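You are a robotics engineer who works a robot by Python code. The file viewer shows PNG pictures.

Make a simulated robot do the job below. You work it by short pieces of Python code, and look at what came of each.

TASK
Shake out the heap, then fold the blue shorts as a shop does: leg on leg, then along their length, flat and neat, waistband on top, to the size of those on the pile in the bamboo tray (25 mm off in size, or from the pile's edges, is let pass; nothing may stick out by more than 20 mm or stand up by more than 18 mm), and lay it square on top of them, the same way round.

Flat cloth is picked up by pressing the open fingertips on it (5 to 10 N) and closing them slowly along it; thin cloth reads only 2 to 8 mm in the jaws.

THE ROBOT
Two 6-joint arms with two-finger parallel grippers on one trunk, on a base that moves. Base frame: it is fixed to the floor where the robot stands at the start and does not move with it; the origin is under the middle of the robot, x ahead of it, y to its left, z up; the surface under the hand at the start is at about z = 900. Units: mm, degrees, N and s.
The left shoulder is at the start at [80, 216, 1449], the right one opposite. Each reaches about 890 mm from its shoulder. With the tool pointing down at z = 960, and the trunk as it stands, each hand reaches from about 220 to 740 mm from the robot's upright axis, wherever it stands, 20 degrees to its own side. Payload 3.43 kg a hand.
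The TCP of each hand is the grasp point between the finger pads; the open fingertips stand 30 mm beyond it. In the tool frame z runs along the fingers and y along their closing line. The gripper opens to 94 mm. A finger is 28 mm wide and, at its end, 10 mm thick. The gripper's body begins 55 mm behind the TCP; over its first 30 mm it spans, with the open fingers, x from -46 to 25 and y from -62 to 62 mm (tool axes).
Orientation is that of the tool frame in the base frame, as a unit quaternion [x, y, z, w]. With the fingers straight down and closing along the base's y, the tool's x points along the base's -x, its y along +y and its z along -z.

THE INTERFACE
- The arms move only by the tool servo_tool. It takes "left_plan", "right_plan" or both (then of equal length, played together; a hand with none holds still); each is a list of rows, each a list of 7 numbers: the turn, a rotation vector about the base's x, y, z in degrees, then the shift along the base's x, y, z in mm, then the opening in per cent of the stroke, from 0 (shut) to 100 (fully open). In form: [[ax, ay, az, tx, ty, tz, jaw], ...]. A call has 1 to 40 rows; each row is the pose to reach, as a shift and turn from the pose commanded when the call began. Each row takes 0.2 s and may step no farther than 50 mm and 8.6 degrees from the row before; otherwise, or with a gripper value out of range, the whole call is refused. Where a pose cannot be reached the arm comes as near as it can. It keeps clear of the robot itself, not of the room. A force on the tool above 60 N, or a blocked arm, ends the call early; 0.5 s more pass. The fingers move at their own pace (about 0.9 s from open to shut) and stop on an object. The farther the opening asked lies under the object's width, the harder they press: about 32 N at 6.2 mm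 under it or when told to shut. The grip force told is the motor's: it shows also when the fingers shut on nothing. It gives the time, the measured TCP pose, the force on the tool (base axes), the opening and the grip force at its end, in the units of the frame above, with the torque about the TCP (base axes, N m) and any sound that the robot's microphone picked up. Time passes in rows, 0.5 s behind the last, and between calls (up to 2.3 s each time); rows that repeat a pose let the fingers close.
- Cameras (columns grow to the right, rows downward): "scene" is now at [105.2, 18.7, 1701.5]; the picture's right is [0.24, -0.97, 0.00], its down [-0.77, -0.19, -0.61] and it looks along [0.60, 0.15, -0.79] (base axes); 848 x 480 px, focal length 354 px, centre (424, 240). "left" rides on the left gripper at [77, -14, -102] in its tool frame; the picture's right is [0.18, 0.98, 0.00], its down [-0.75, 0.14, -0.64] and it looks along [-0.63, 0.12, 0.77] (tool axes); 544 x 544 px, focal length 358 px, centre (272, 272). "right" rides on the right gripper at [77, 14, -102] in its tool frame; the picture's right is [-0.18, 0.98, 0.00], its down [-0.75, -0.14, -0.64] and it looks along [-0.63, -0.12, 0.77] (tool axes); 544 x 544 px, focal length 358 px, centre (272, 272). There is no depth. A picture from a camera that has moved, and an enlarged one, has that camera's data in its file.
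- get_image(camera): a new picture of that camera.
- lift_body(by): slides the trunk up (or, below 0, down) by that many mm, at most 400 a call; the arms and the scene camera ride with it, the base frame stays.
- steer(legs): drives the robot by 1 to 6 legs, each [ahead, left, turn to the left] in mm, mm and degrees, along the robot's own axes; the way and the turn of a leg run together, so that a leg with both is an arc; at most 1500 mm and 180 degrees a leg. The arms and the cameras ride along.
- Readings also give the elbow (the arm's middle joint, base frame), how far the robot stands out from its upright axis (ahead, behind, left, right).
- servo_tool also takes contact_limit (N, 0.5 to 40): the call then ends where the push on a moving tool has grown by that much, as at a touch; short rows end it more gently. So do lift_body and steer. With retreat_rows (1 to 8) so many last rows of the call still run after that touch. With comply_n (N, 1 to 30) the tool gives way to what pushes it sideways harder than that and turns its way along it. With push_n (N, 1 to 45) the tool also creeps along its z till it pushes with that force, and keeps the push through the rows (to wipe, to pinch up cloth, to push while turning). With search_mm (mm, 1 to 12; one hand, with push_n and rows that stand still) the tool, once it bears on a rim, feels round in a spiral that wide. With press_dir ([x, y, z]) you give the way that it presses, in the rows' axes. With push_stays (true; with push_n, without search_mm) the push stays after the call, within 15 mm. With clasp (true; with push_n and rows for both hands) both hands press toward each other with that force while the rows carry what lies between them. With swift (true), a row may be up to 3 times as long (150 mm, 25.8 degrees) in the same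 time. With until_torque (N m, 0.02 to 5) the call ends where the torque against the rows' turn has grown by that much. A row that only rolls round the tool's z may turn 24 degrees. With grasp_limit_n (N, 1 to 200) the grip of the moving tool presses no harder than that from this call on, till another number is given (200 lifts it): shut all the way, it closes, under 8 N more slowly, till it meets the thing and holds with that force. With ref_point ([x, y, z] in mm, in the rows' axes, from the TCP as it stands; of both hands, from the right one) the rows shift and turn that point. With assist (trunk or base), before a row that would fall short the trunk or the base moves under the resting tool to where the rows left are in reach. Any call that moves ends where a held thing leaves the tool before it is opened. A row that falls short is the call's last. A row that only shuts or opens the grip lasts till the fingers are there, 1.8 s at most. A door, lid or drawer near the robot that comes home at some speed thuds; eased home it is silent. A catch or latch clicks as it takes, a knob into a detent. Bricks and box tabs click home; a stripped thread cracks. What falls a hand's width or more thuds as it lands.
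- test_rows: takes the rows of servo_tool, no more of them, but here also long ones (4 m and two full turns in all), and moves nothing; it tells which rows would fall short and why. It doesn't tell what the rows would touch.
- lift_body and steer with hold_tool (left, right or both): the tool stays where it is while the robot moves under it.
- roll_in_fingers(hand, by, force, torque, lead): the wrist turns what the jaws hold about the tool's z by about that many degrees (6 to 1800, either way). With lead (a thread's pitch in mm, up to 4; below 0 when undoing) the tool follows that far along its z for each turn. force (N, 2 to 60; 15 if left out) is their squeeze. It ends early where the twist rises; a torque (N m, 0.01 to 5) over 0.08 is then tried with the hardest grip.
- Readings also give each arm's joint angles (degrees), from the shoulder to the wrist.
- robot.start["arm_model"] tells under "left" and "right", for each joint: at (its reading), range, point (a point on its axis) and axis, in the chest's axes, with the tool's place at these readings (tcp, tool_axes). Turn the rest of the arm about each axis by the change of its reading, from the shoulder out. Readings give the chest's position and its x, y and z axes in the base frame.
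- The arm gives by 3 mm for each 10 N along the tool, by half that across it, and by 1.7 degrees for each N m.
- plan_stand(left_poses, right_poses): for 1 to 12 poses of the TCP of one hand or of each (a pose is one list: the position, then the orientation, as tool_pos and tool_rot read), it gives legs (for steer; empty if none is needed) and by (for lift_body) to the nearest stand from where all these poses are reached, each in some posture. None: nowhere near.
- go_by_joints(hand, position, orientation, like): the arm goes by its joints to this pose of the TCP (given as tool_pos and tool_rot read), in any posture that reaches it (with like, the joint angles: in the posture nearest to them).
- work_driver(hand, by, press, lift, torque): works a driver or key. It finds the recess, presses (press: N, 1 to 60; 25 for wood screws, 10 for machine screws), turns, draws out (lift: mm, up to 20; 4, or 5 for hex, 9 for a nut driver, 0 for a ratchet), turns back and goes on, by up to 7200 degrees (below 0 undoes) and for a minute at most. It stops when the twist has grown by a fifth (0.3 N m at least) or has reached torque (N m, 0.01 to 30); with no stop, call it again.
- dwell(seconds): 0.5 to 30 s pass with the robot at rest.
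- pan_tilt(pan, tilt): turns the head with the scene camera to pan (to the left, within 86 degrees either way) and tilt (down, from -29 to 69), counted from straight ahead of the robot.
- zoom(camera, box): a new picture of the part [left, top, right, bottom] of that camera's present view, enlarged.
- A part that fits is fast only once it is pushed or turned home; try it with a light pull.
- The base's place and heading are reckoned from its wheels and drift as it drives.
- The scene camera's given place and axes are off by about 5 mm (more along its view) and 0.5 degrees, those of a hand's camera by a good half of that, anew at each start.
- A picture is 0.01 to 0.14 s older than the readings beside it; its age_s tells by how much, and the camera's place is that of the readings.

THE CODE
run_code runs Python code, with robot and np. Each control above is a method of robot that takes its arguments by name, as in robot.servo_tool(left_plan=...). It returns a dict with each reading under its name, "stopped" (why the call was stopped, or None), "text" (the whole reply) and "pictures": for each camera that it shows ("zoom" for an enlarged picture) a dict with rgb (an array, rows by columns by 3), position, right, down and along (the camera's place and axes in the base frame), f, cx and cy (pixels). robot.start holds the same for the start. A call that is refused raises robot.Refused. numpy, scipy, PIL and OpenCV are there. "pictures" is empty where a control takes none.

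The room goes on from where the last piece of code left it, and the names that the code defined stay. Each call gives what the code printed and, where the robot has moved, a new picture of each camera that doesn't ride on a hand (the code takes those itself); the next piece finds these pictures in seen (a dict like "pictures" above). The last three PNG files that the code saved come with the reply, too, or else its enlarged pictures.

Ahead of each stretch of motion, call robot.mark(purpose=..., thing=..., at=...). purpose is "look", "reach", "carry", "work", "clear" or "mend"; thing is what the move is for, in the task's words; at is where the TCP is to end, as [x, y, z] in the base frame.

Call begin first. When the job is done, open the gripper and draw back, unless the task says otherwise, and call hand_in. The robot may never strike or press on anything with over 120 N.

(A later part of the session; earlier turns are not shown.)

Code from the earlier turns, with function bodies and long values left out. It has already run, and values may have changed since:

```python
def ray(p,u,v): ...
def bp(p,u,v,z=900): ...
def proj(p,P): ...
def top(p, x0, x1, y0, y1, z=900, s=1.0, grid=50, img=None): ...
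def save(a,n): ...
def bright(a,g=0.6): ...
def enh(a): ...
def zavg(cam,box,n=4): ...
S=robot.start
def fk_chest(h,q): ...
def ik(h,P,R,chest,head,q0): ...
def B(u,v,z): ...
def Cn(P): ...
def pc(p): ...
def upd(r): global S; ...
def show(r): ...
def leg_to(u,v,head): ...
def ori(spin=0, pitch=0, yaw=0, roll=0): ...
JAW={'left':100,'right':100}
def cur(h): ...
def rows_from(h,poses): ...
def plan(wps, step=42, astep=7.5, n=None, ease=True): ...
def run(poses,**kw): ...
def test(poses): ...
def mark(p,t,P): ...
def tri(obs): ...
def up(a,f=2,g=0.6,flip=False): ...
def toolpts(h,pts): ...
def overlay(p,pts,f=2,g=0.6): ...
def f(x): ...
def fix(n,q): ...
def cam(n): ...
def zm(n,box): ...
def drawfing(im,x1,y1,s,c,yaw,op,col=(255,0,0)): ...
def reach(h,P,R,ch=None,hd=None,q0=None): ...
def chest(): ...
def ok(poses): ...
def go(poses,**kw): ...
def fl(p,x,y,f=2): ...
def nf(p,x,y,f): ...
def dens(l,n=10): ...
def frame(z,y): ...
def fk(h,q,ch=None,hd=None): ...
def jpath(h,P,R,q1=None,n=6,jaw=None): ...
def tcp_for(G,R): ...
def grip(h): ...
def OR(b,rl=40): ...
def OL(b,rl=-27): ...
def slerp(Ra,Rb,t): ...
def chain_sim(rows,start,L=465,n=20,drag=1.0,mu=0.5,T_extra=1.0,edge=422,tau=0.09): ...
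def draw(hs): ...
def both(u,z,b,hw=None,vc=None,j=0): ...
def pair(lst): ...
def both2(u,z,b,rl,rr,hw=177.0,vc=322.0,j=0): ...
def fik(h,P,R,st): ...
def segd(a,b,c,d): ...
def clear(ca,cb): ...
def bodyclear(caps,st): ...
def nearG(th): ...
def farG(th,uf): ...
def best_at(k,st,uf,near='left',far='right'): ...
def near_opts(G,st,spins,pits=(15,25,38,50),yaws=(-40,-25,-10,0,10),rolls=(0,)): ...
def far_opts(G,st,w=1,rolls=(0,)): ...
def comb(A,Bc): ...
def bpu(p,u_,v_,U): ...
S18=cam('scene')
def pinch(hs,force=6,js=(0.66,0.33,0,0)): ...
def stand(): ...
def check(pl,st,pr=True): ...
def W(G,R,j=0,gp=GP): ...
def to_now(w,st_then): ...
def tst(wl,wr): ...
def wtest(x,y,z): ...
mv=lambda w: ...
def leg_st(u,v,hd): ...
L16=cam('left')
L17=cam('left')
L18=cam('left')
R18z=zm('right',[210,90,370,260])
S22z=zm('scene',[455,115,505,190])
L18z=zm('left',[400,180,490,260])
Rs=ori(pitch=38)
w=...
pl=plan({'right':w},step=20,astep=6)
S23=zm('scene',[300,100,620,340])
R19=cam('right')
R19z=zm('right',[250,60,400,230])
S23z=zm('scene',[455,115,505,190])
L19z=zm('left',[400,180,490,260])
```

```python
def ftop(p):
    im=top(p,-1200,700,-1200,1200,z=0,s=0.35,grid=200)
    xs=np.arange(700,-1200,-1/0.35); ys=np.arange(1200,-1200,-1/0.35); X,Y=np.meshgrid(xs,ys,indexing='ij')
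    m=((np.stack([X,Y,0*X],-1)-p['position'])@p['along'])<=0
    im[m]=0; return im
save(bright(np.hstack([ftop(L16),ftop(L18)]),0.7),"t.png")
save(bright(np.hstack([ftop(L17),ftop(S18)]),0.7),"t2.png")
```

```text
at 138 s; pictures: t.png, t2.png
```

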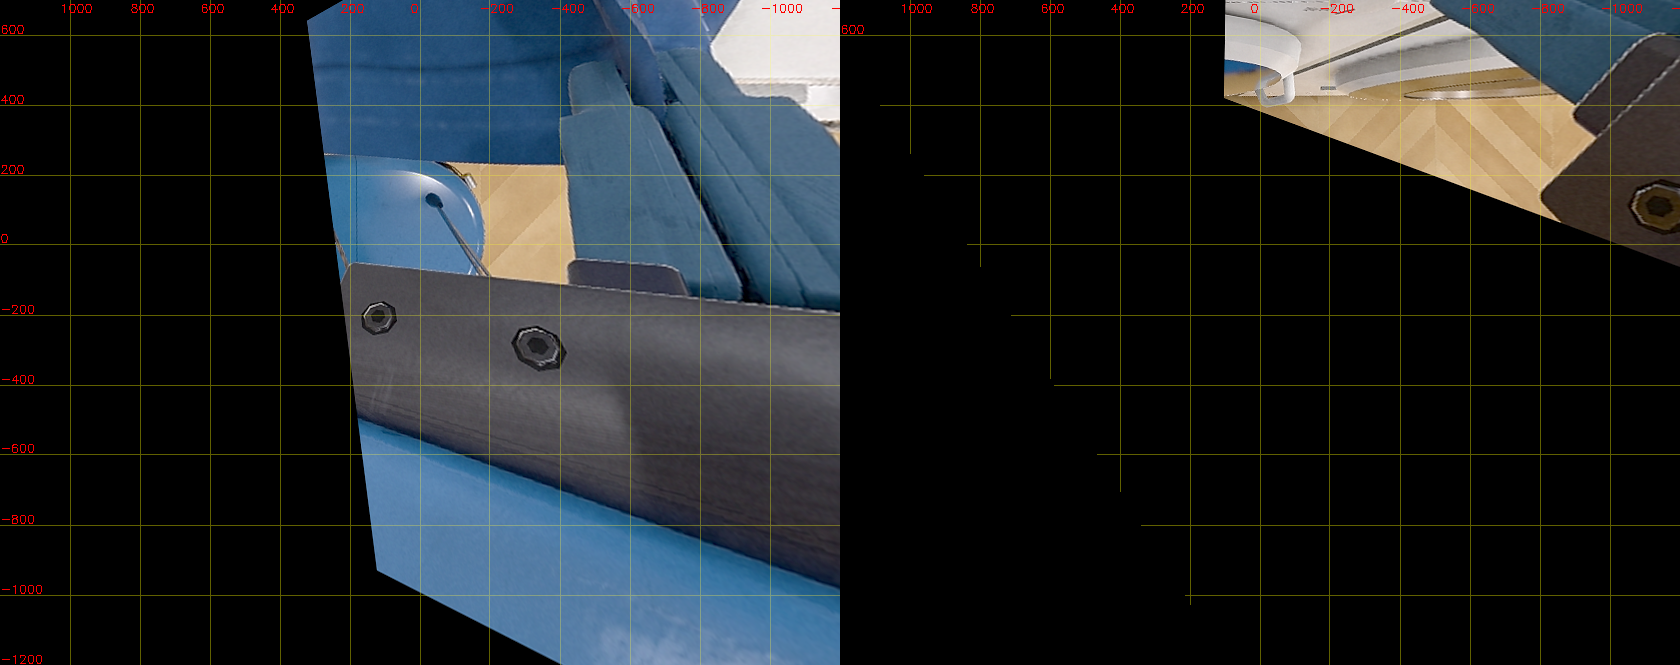

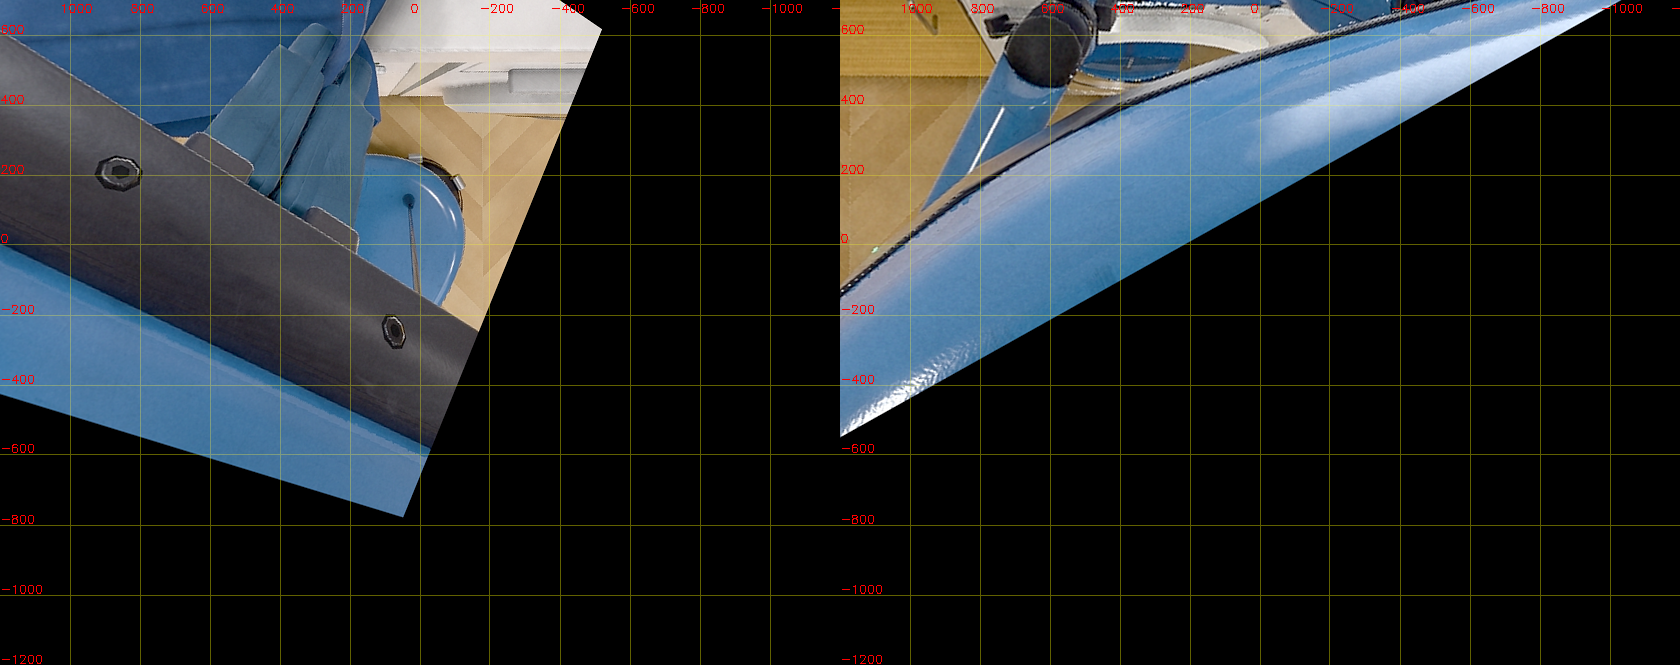

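```python
mark("look","floor behind the robot",cur('right')[0])
r=upd(robot.pan_tilt(pan=-85,tilt=35))
SB=cam('scene'); save(bright(ftop(SB),0.7),"t.png")
```

```text
at 140 s; pictures: scene, t.png
```

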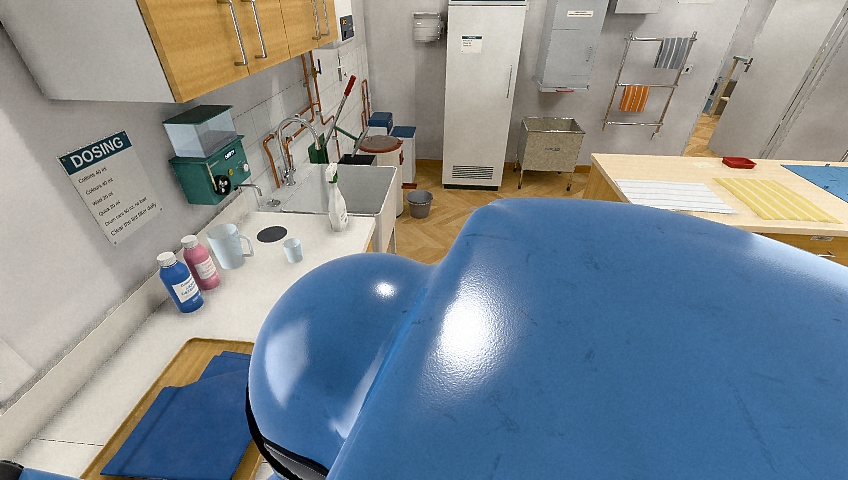

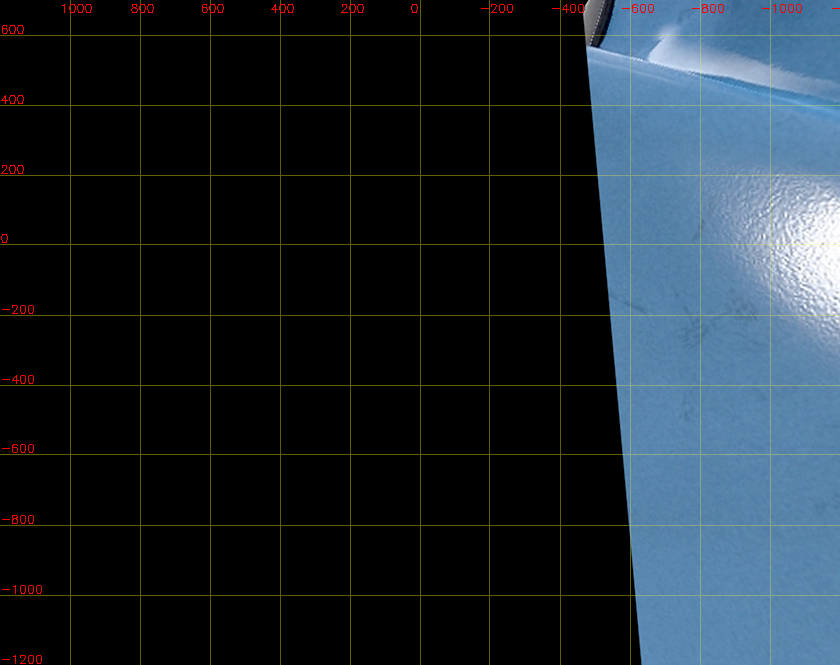

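```python
for uv in ((592,153),(625,207),(760,232),(846,236)): print(bp(SB,*uv,900).round())
r=upd(robot.pan_tilt(pan=0,tilt=55))
```

```text
[ -761. -2046.   900.]
[ -717. -1376.   900.]
[-1201. -1211.   900.]
[-1533. -1211.   900.]
at 142 s; pictures: scene
```

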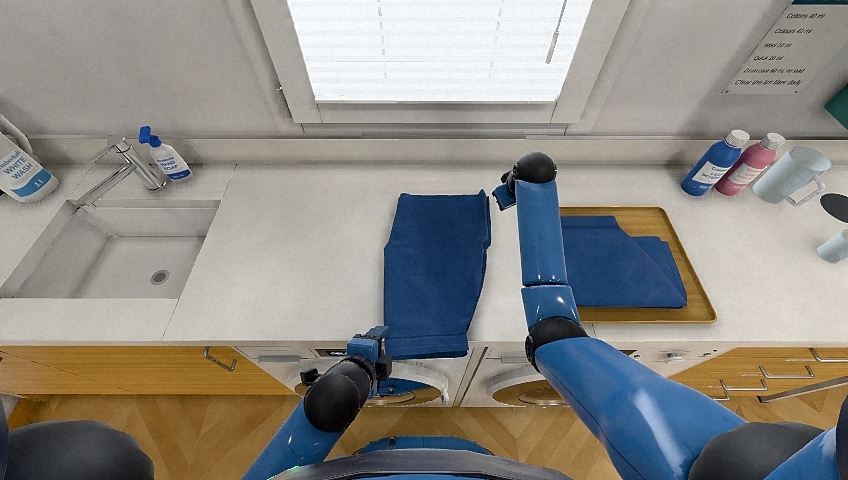

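```python
def GL(p,rl=10): return ori(spin=-90,pitch=p,roll=-rl)
def GR(p,rl=10): return ori(spin=90,pitch=p,roll=rl)
st3=(-170,226,0,1449)
for nm,u_,z_,p in (('pre',345,917,62),('grasp',430,917,62),('drag',240,1085,38),('apex',410,1165,30),('fwd',530,1110,10)):
    a=W((u_,292,z_),GL(p),0,29); b=W((u_,145,z_),GR(p),0,29); print(nm,end=' '); check({'left':[a],'right':[b]},st3)
for p in (-10,-20,-25):
    a=W((625,310,925),GL(p),0,29); b=W((625,163,925),GR(p),0,29); print(p,end=' '); check({'left':[a],'right':[b]},(65,232,0,1449))
mark("reach","blue shorts, waistband",(345,220,930))
r=upd(robot.steer(legs=[leg_st(-170,226,0)])); show(r); print(stand())
S24=zm('scene',[330,120,540,310]); save(bright(top(S24,340,960,-120,480,z=908,s=1.8),0.6),"t.png")
```

```text
pre [-25. -15.   0. 100. -29. -26. -52.] 47 [-22. -16.   0. 101. -23. -25. -58.] 46 arm 96 body 45
grasp [-19.  -3.   0.  88. -17. -24. -66.] 46 [-17.  -3.   0.  89. -11. -24. -72.] 47 arm 96 body 46
drag [-30. -13.   0. 144.  -9. -92. -67.] 3 [-26. -15.   0. 145.  -7. -92. -69.] 2 arm 96 body 47
apex [ -16.   24.    0.  119.    2. -112.  -76.] 3 [ -14.   23.    0.  120.    3. -112.  -77.] 3 arm 96 body 57
fwd [ -11.   47.    0.   70.    8. -105.  -77.] 10 [  -9.   46.    0.   71.    9. -105.  -79.] 10 arm 96 body 66
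-10 [ -11.   29.    0.   67.   12. -104.  -76.] 11 [ -12.   30.    0.   67.   12. -104.  -75.] 11 arm 96 body 61
-20 [ -10.   38.    0.   51.   14. -106.  -77.] 9 [ -11.   38.    0.   50.   14. -106.  -76.] 9 arm 96 body 64
-25 [ -10.   43.    0.   39.   14. -105.  -77.] 4 [ -10.   44.    0.   38.   15. -105.  -76.] 4 arm 96 body 66
stopped: None t 143.8
left C [ 146.6  315.2 1003.8] F [-1.8 -1.3  2.3] w 53.7 g 0.0 q [-37.2, -33.7, 0.0, 136.7, -14.1, -66.4, -57.1]
right C [ 503.5   14.8 1037.6] F [-0.1 -0.3  0.9] w 19.0 g 0.1 q [-0.8, 27.3, 0.0, 83.3, -0.5, -84.5, -24.2]
(np.float64(-175.85312488897932), np.float64(226.27745903377348), np.float64(-0.17959406327568672), np.float64(1448.9999999999998))
at 144 s; pictures: scene, t.png
```

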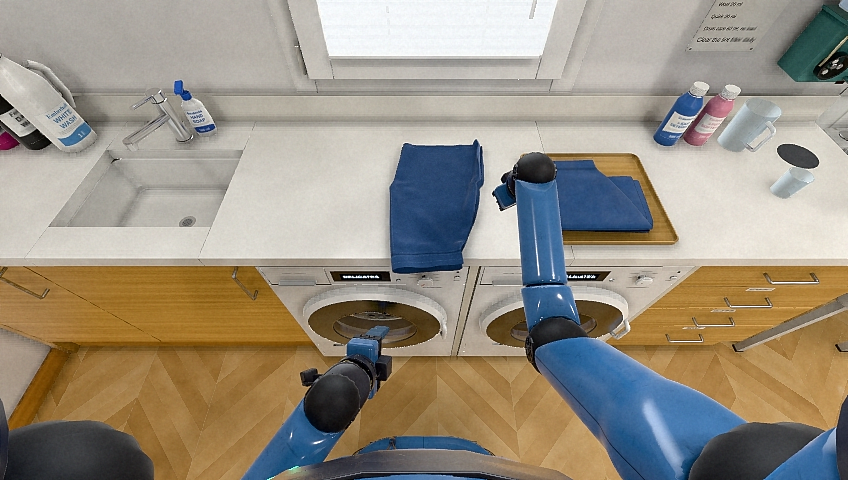

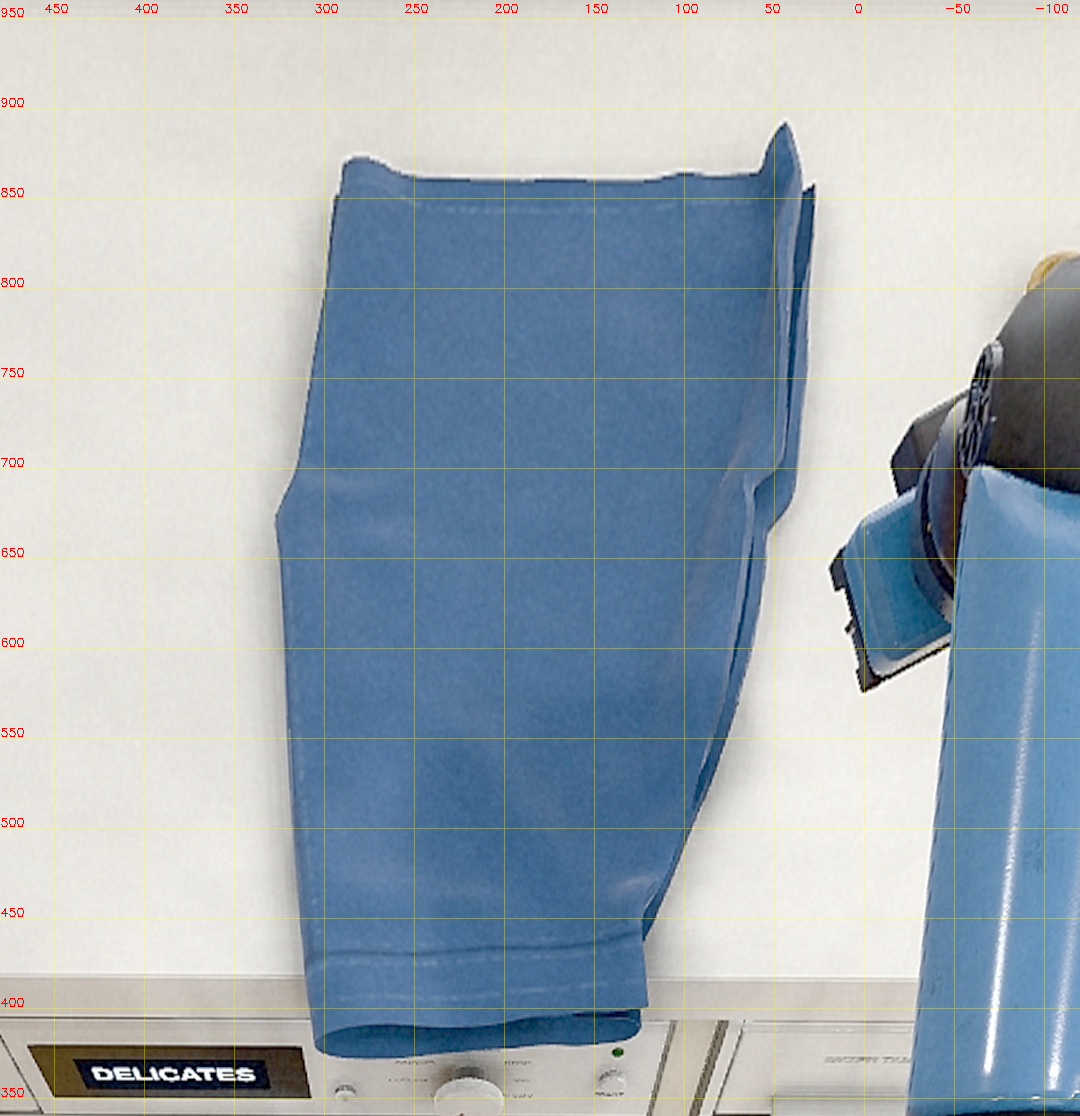

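```python
wl=[W((255,300,955),ori(spin=-91,pitch=50,roll=-10),66,29),W((310,292,920),GL(59),68,29),W((340,288,915),GL(62),68,29)]
wr=[W((400,55,1010),ori(spin=55,pitch=38,roll=4),45,29),W((330,120,945),ori(spin=82,pitch=56,roll=9),66,29),W((340,140,915),GR(62),68,29)]
pl=plan({'left':wl,'right':wr},step=32,astep=7); print(check(pl,stand(),False))
mark("reach","blue shorts, both ends of the waistband",wl[-1][0])
r=go(pl)
L20=cam('left'); R20=cam('right')
save(np.hstack([up(L20['rgb'],1.6,0.6,flip=True),up(R20['rgb'],1.6,0.6,flip=True)]),"z2.png")
S25=zm('scene',[370,235,490,305]); save(up(S25['rgb'],1.7,0.55),"z1.png")
```

```text
[13. 97. 40.]
stopped: None t 146.8
left C [316.7 293.3 928.2] F [-2.9 -1.4  0.8] w 62.7 g 0.0 q [-25.6, -14.7, 0.0, 99.6, -29.2, -26.4, -51.3]
right C [317.  134.6 927.5] F [-2.2 -2.3  2.8] w 62.4 g 0.1 q [-21.1, -15.9, 0.0, 100.2, -21.9, -23.8, -60.1]
at 147 s; pictures: scene, z2.png, z1.png
```

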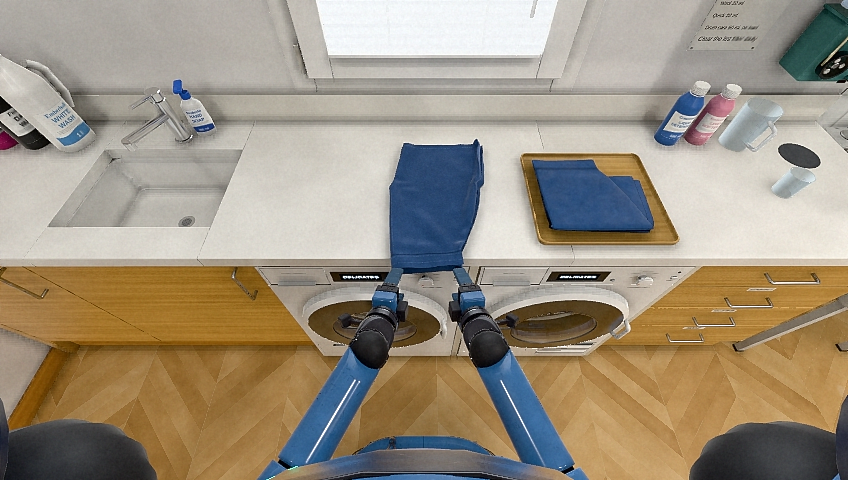

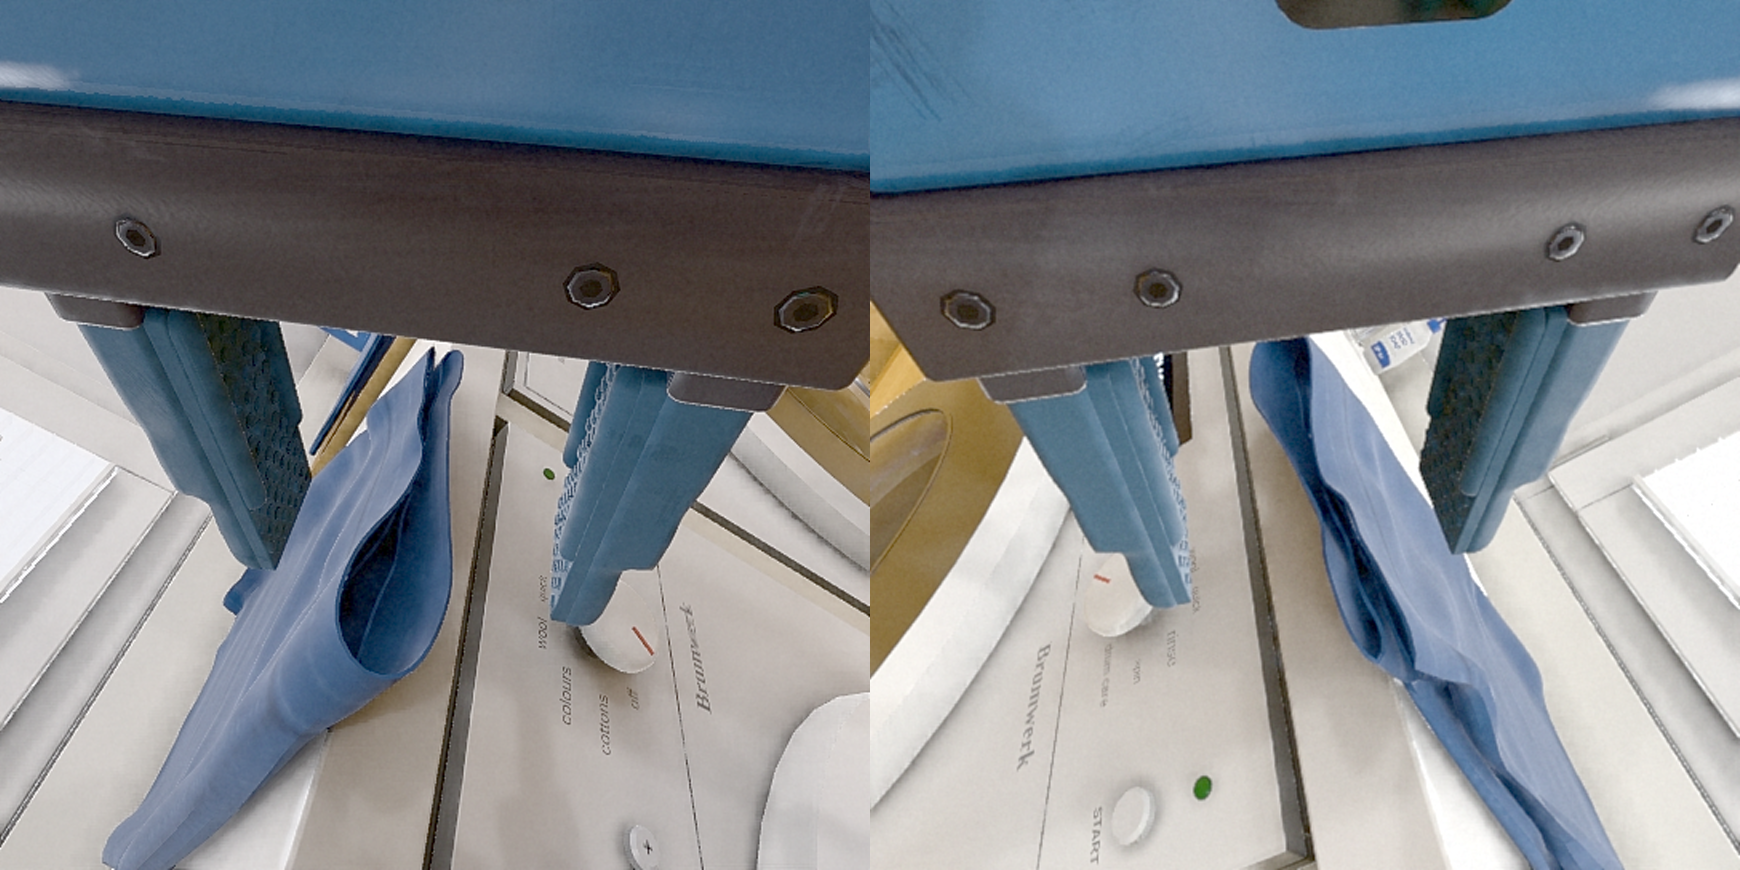

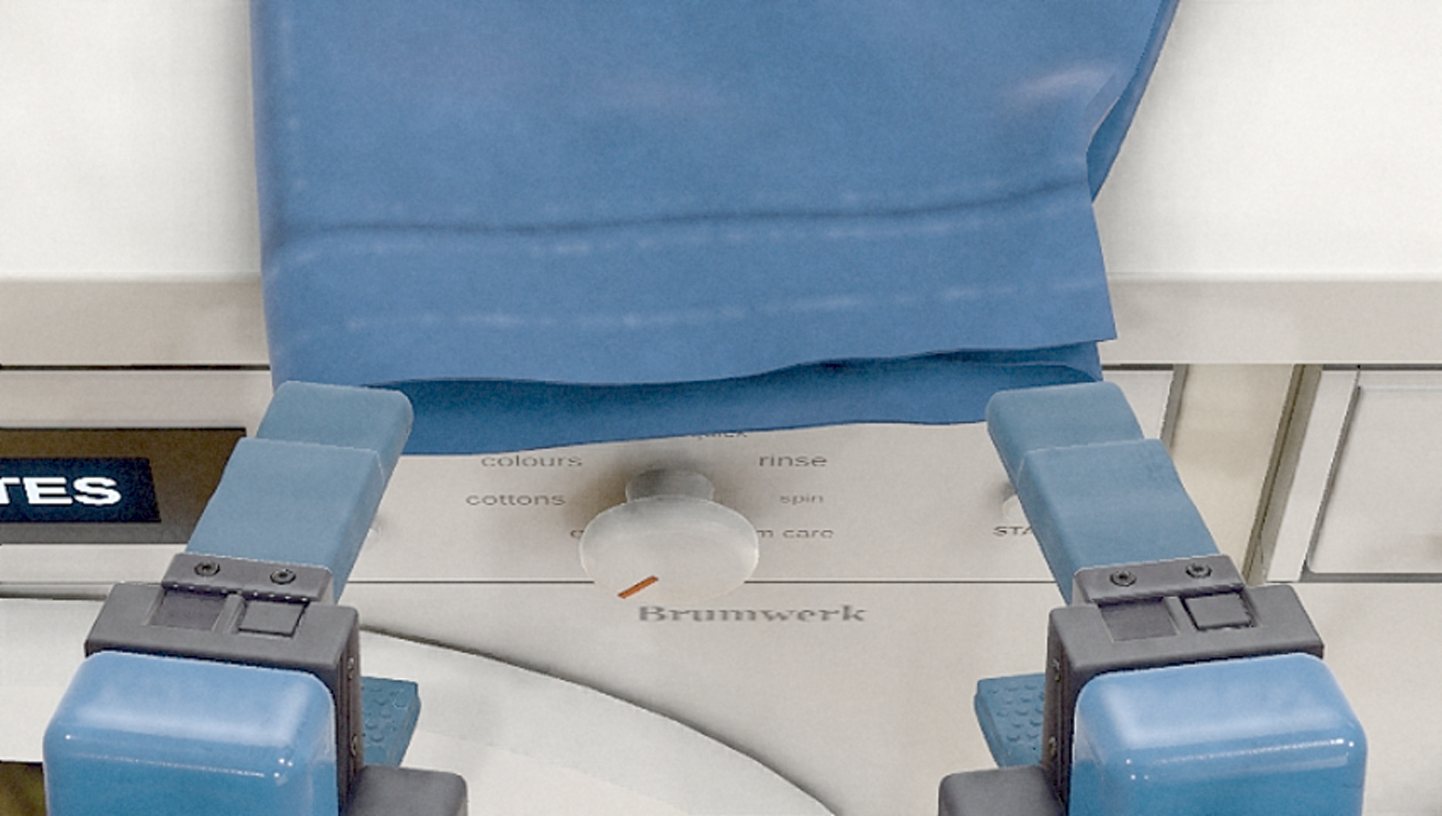

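```python
fL=lambda x,y: fl(L20,x,y,1.6); fR=lambda x,y: fl(R20,x-870,y,1.6); fS=lambda x,y: nf(S25,x,y,1.7)
print('top right corner',tri([fL(432,347),fR(1416,674),fS(1116,338)]))
print('low right corner',tri([fL(458,352),fR(1376,660)]))
print('left rim top',tri([fL(338,600),fR(1308,345)]))
print('left rim nose',tri([fL(385,677),fR(1262,342)]))
print('left rim bottom',tri([fL(445,600),fR(1250,385)]))
for z in (895,900,905): print(z,bp(*fL(330,730),z).round(),bp(*fL(285,868),z).round(),bp(*fR(1395,690),z).round(),bp(*fR(1527,866),z).round(),bp(*fS(100,277),z).round())
def bpv(p,u_,v_,V):
    d=ray(p,u_,v_); o=np.array(p['position']); return o+d*(V-o[1])/d[1]
print([bpv(*fL(x,y),V).round() for x,y,V in ((338,610,288),(385,677,305),(445,610,285))])
```

```text
top right corner (array([395.7, 120.3, 915.9]), [array([-1.4, -0.7]), array([-1.8,  2. ]), array([ 1.7, -0.7])])
low right corner (array([387.6, 124.8, 905.9]), [array([0.8, 0.3]), array([ 1.5, -0.5])])
left rim top (array([384.4, 287.1, 920.8]), [array([-0.9, -0.3]), array([-0.5,  0.2])])
left rim nose (array([379.9, 304.8, 900.5]), [array([-3.8, -1. ]), array([-2. ,  0.5])])
left rim bottom (array([378.8, 273.7, 888.5]), [array([-1.6, -0.4]), array([-1.1,  0.2])])
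895 [441. 299. 895.] [444. 340. 895.] [438. 137. 895.] [558.  96. 895.] [425. 349. 895.]
900 [424. 306. 900.] [426. 343. 900.] [421. 129. 900.] [531.  92. 900.] [422. 348. 900.]
905 [407. 313. 905.] [409. 347. 905.] [403. 121. 905.] [503.  87. 905.] [419. 347. 905.]
[array([388., 288., 919.]), array([380., 305., 902.]), array([368., 285., 894.])]
at 147 s; pictures: none, as the robot has not moved
```

```python
def two(u,z,p,vl,vr,j=0,rl=10,du=0): return W((u+du,vl,z),GL(p,rl),j,29),W((u-du,vr,z),GR(p,rl),j,29)
def pr2(lst): return {'left':[x[0] for x in lst],'right':[x[1] for x in lst]}
pl=pr2([two(358,909,62,287,139,68),two(385,906,62,287,139,68),two(408,907,62,287,138,68),two(420,911,62,287,138,66),two(424,914,62,287,138,62),two(424,914,62,287,138,0),two(424,914,62,287,138,0)])
r=go(pl)
L21=cam('left'); R21=cam('right')
save(np.hstack([up(L21['rgb'],1.6,0.6,flip=True),up(R21['rgb'],1.6,0.6,flip=True)]),"z2.png")
S26=zm('scene',[330,120,540,310]); save(bright(top(S26,340,960,-120,480,z=908,s=1.8),0.6),"t.png")
```

```text
stopped: None t 149.9
left C [399.1 291.7 927.3] F [-4.  -1.8  2.5] w 7.3 g 13.6 q [-20.0, -2.7, 0.0, 87.9, -19.9, -24.3, -62.2]
right C [398.5 133.3 927.2] F [-3.3 -2.2  2.5] w 7.3 g 32.0 q [-15.8, -3.9, 0.0, 89.2, -9.7, -23.2, -73.7]
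at 150 s; pictures: scene, z2.png, t.png
```

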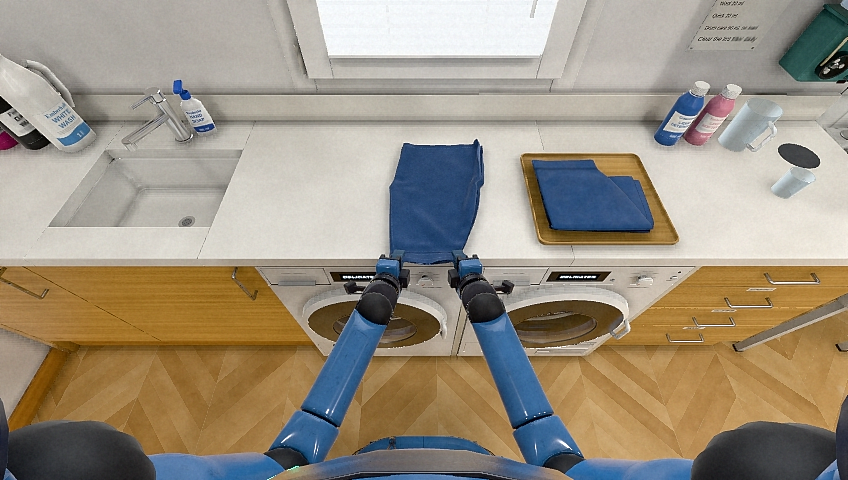

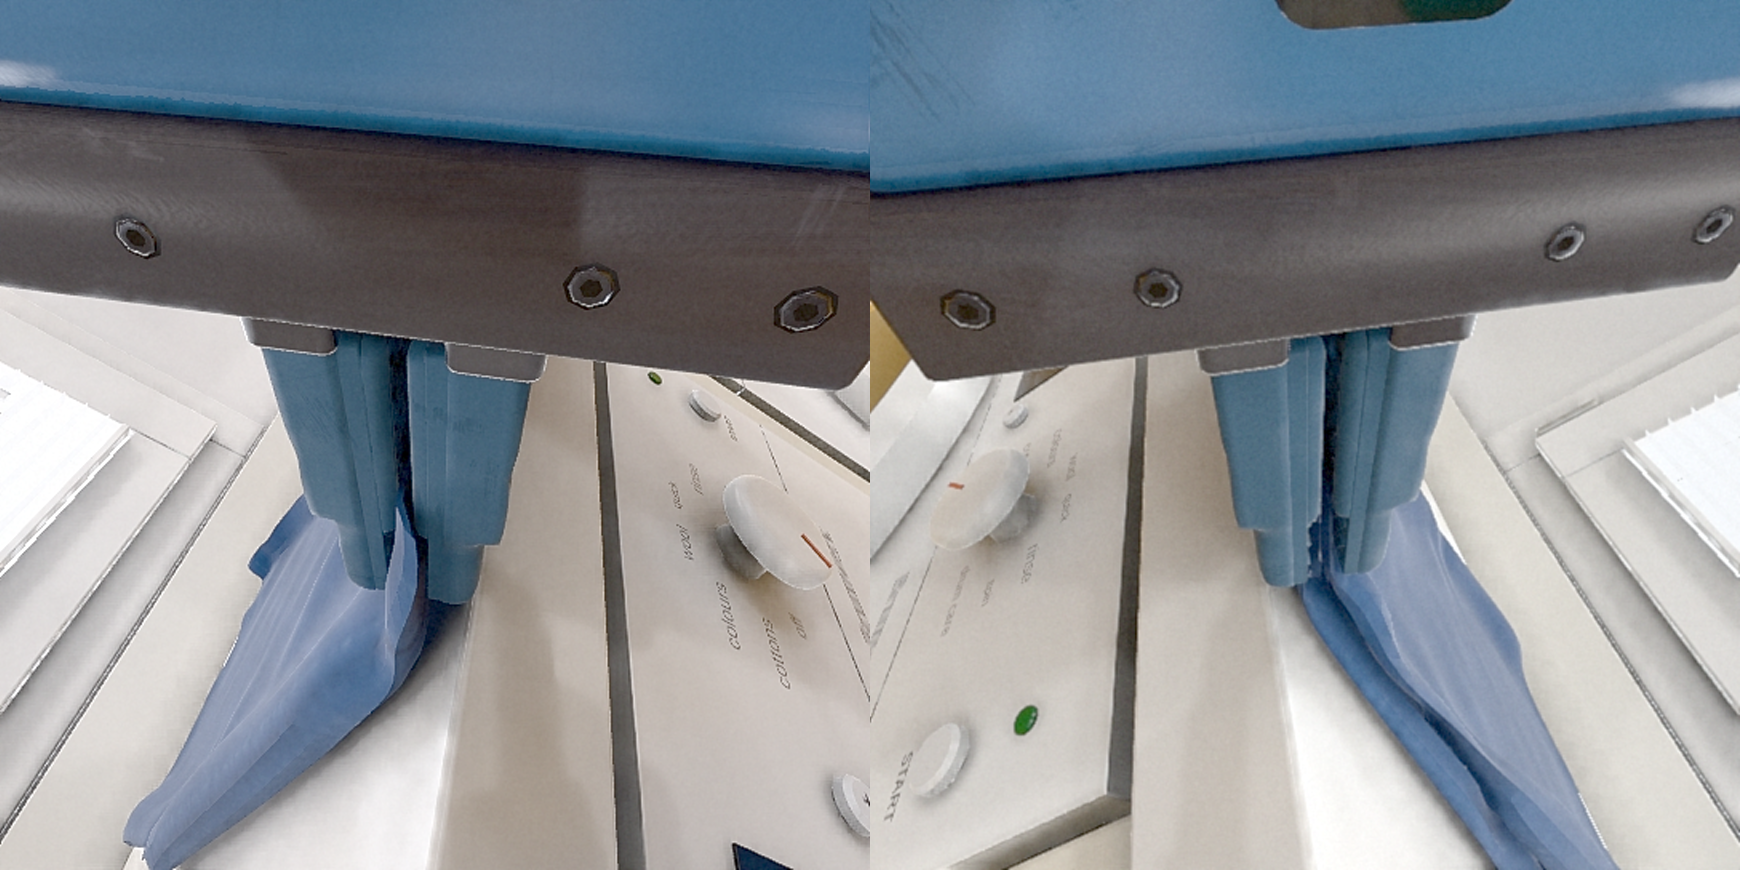

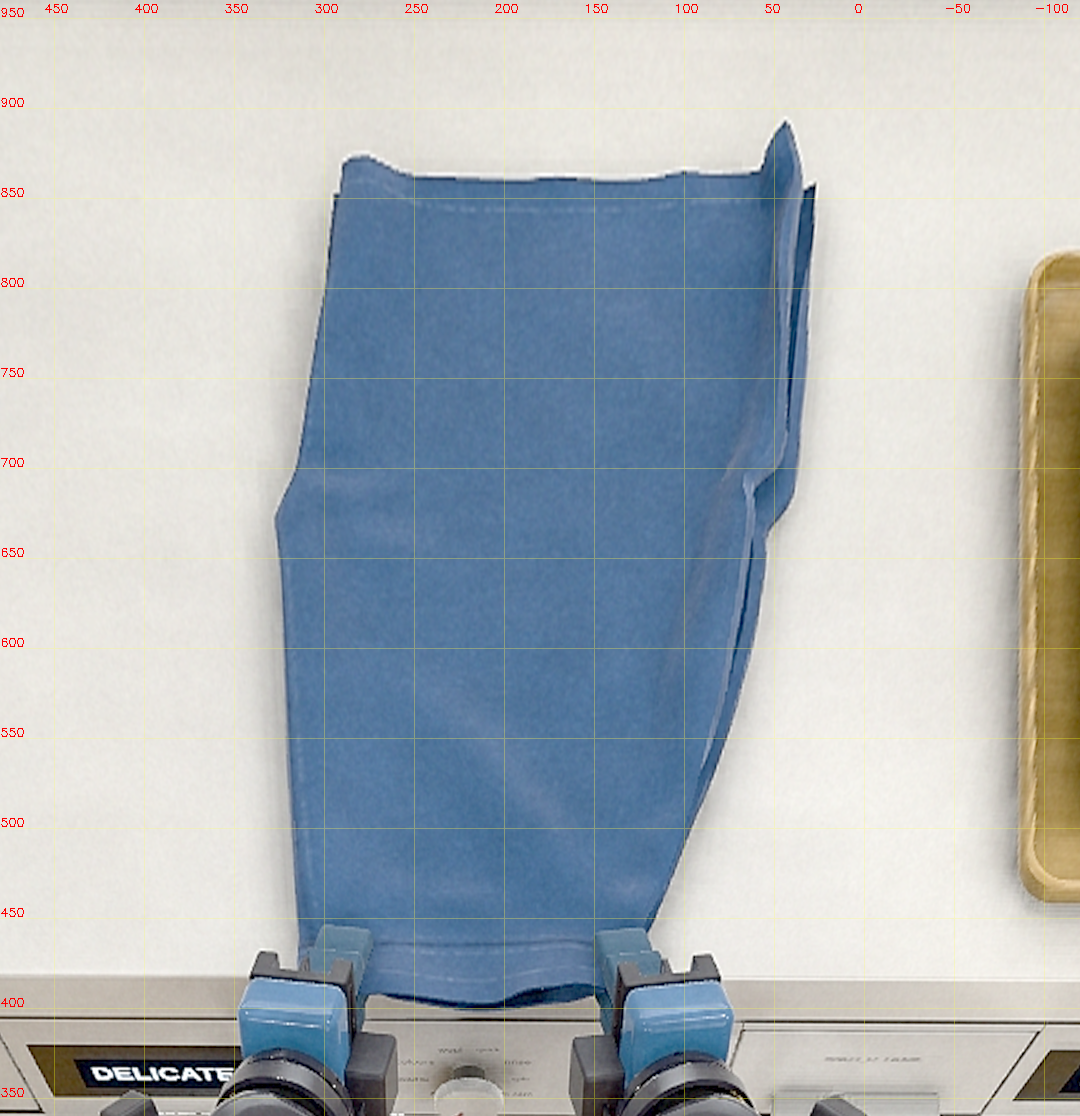

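```python
print(stand(), cur('left'), cur('right'), JAW)
p=cam('scene'); save(up(p['rgb'],2),'a.png') if False else None
```

```text
(np.float64(-172.98999224988552), np.float64(226.22774494165068), np.float64(-0.18521277149673487), np.float64(1448.9999999999998)) (array([399.10875515, 291.69402045, 927.3       ]), array([[ 0.14999897,  0.46970147,  0.86998899],
       [ 0.98532992,  0.00142422, -0.17065438],
       [-0.08139567,  0.88282416, -0.46259728]])) (array([398.4892147 , 133.31183657, 927.2       ]), array([[ 1.52901861e-01, -4.68869015e-01,  8.69932680e-01],
       [-9.84847339e-01,  5.99095745e-04,  1.73422487e-01],
       [-8.18336037e-02, -8.83267506e-01, -4.61672800e-01]])) {'left': 0, 'right': 0}
at 150 s; pictures: none, as the robot has not moved
```

```python
p=cam('scene'); save(up(p['rgb'],2),'a.png')
pl_=cam('left'); pr_=cam('right')
save(np.hstack([up(pl_['rgb'],1.5),up(pr_['rgb'],1.5)]),'b.png')
save(top(p,300,950,-500,450,z=905,s=1.3,img=bright(p['rgb'])),'c.png')
print({k:v for k,v in S.items() if 'finger' in k or 'width' in k})
```

```text
{'left_width': 7.3, 'left_finger_force': 13.6, 'right_width': 7.3, 'right_finger_force': 32.0}
at 150 s; pictures: a.png, b.png, c.png
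```

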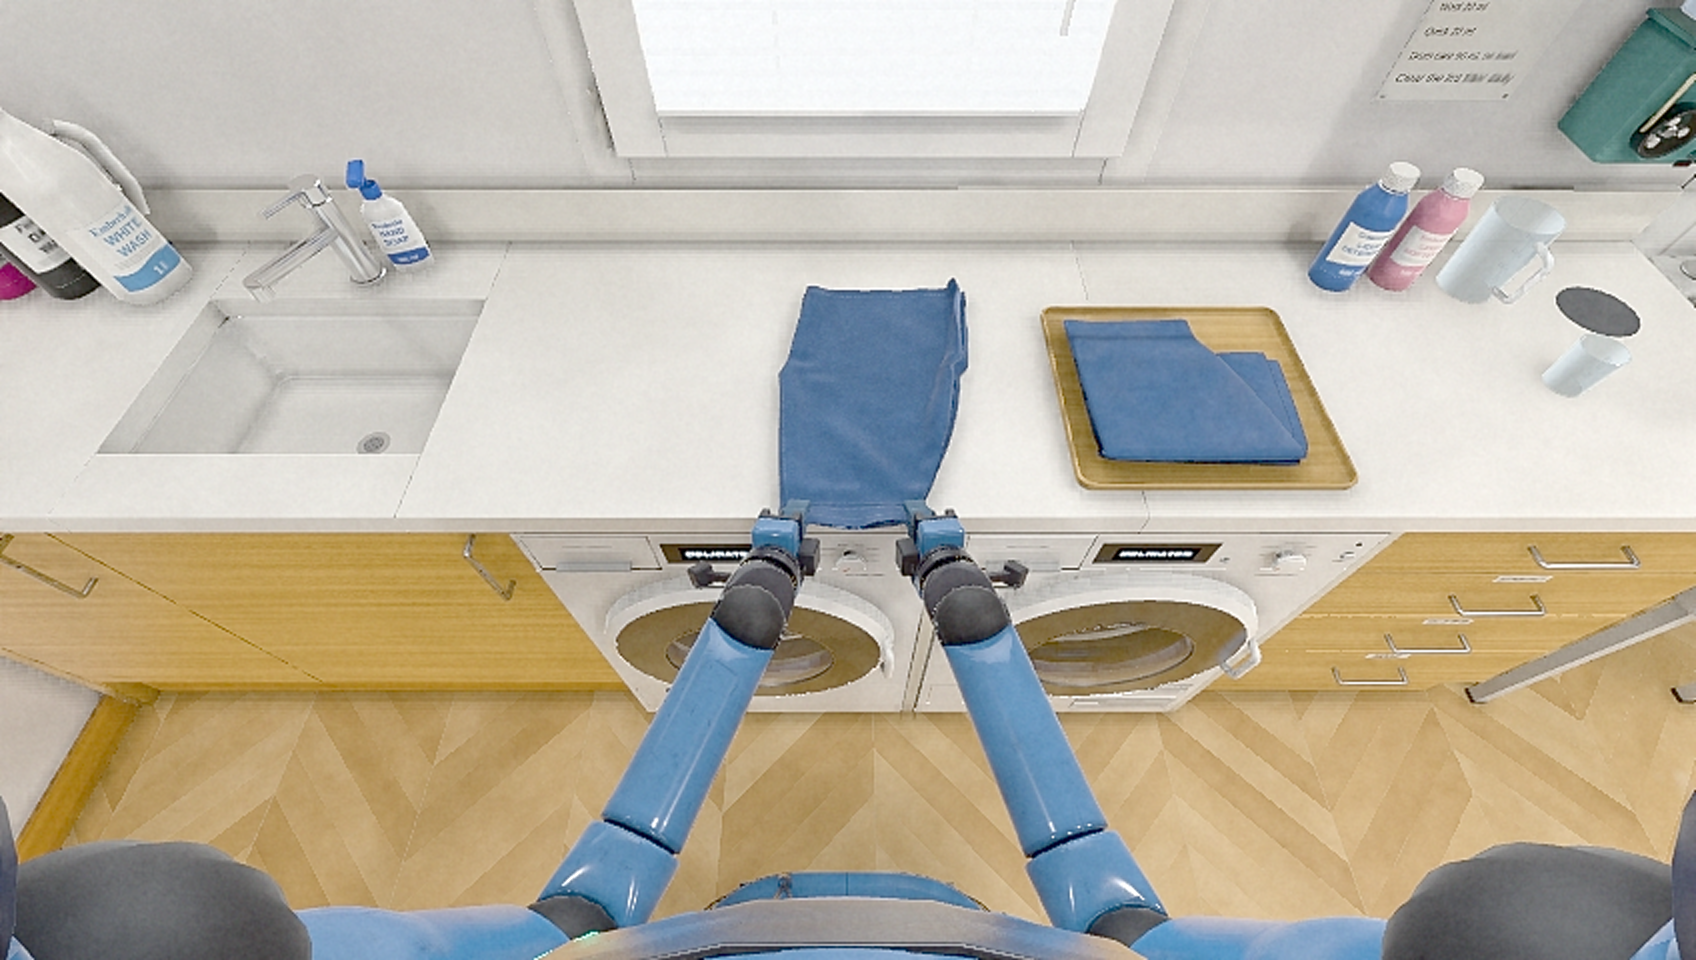

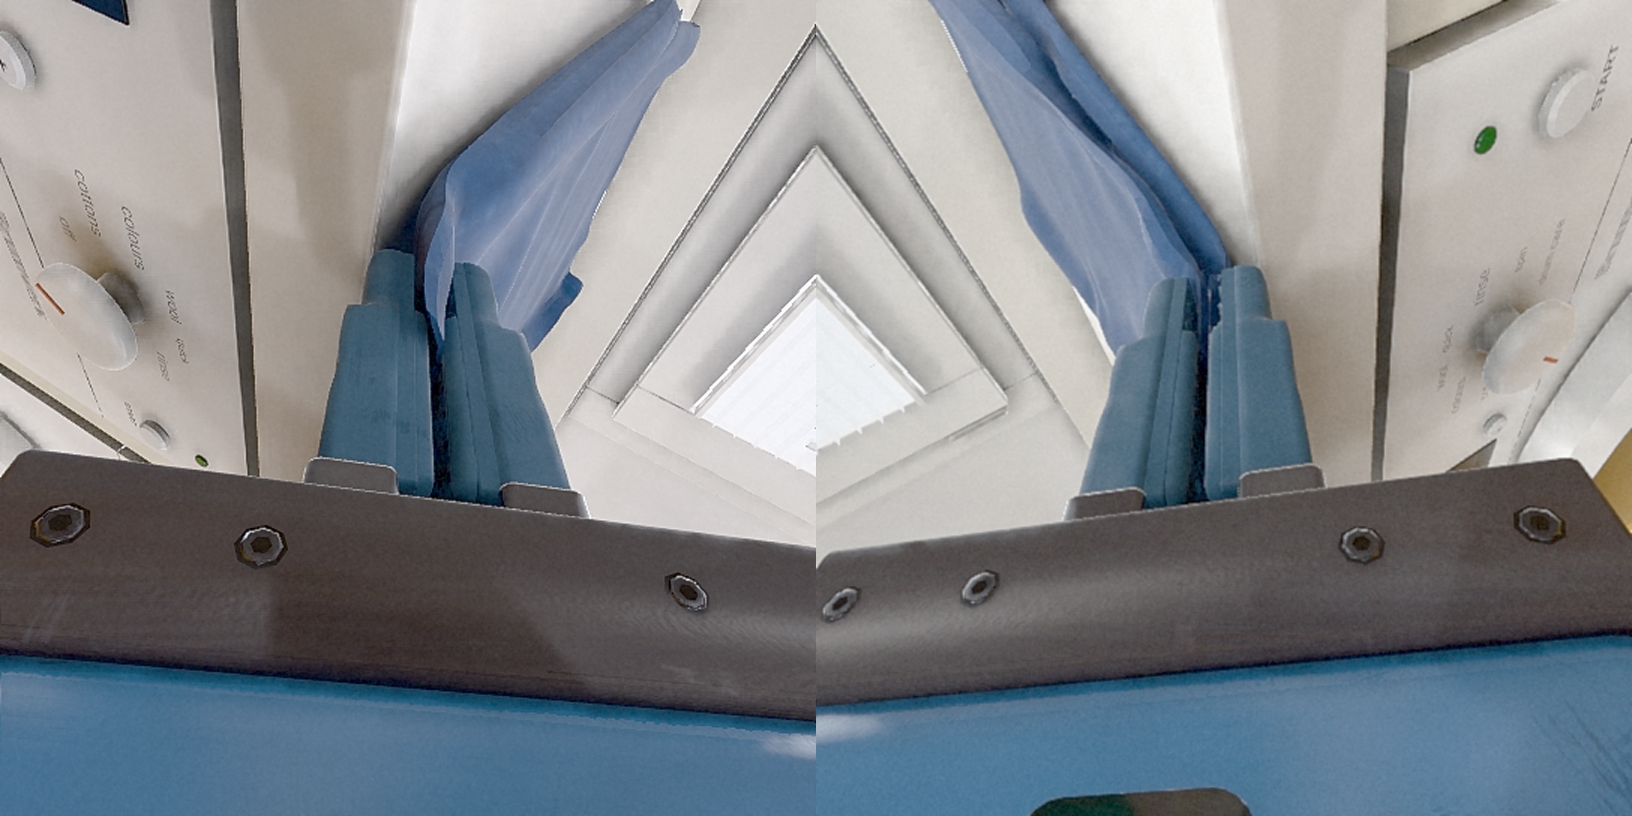

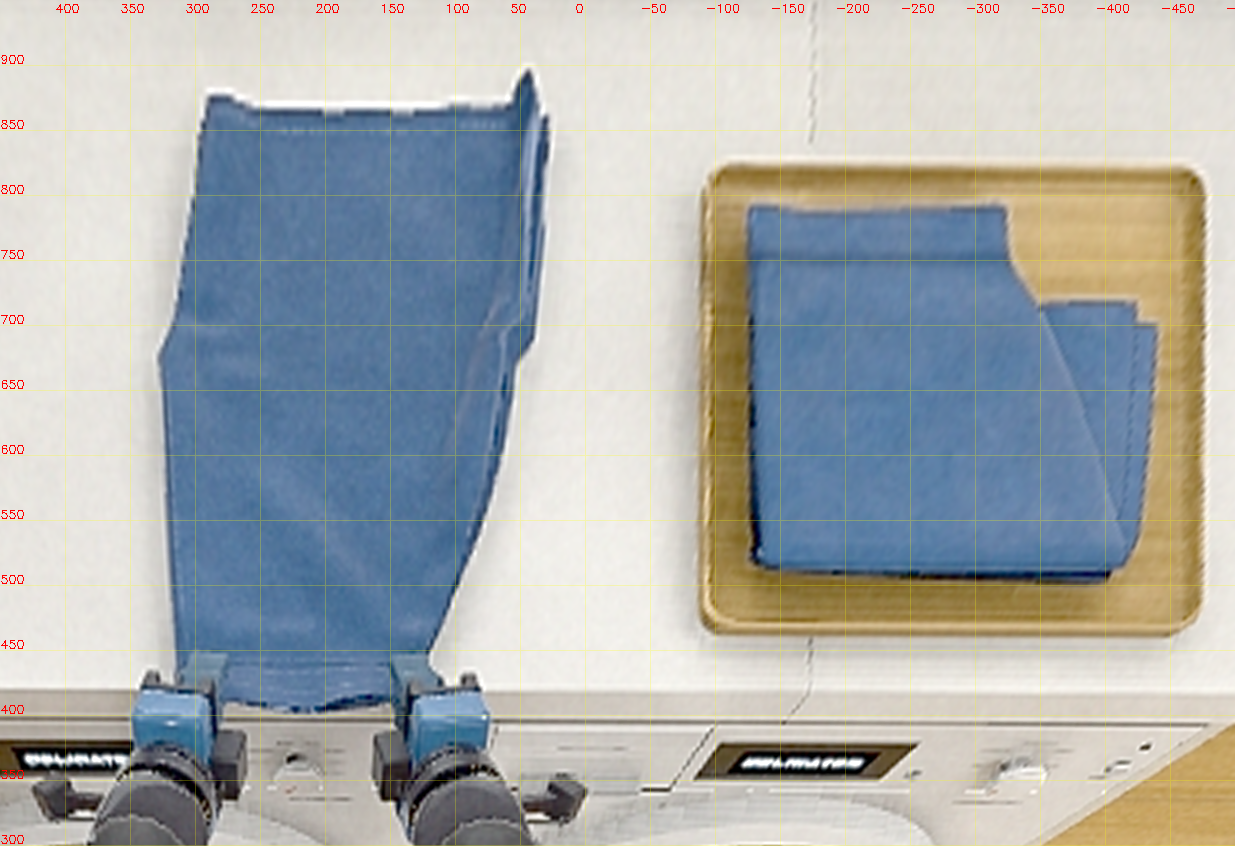

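```python
z1=zm('scene',[440,130,510,220]); save(bright(z1['rgb'],0.7),'a.png')
z2=zm('right',[30,0,230,200]); save(bright(z2['rgb'],0.6),'b.png')
z3=zm('left',[330,0,530,200]); save(bright(z3['rgb'],0.6),'c.png')
print(z1['rgb'].shape,z2['rgb'].shape)
r=robot.get_image(camera='scene'); print([k for k in r.keys()])
```

```text
(480, 848, 3) (544, 544, 3)
['stopped', 'text', 'taken', 'pictures']
at 150 s; pictures: a.png, b.png, c.png
```

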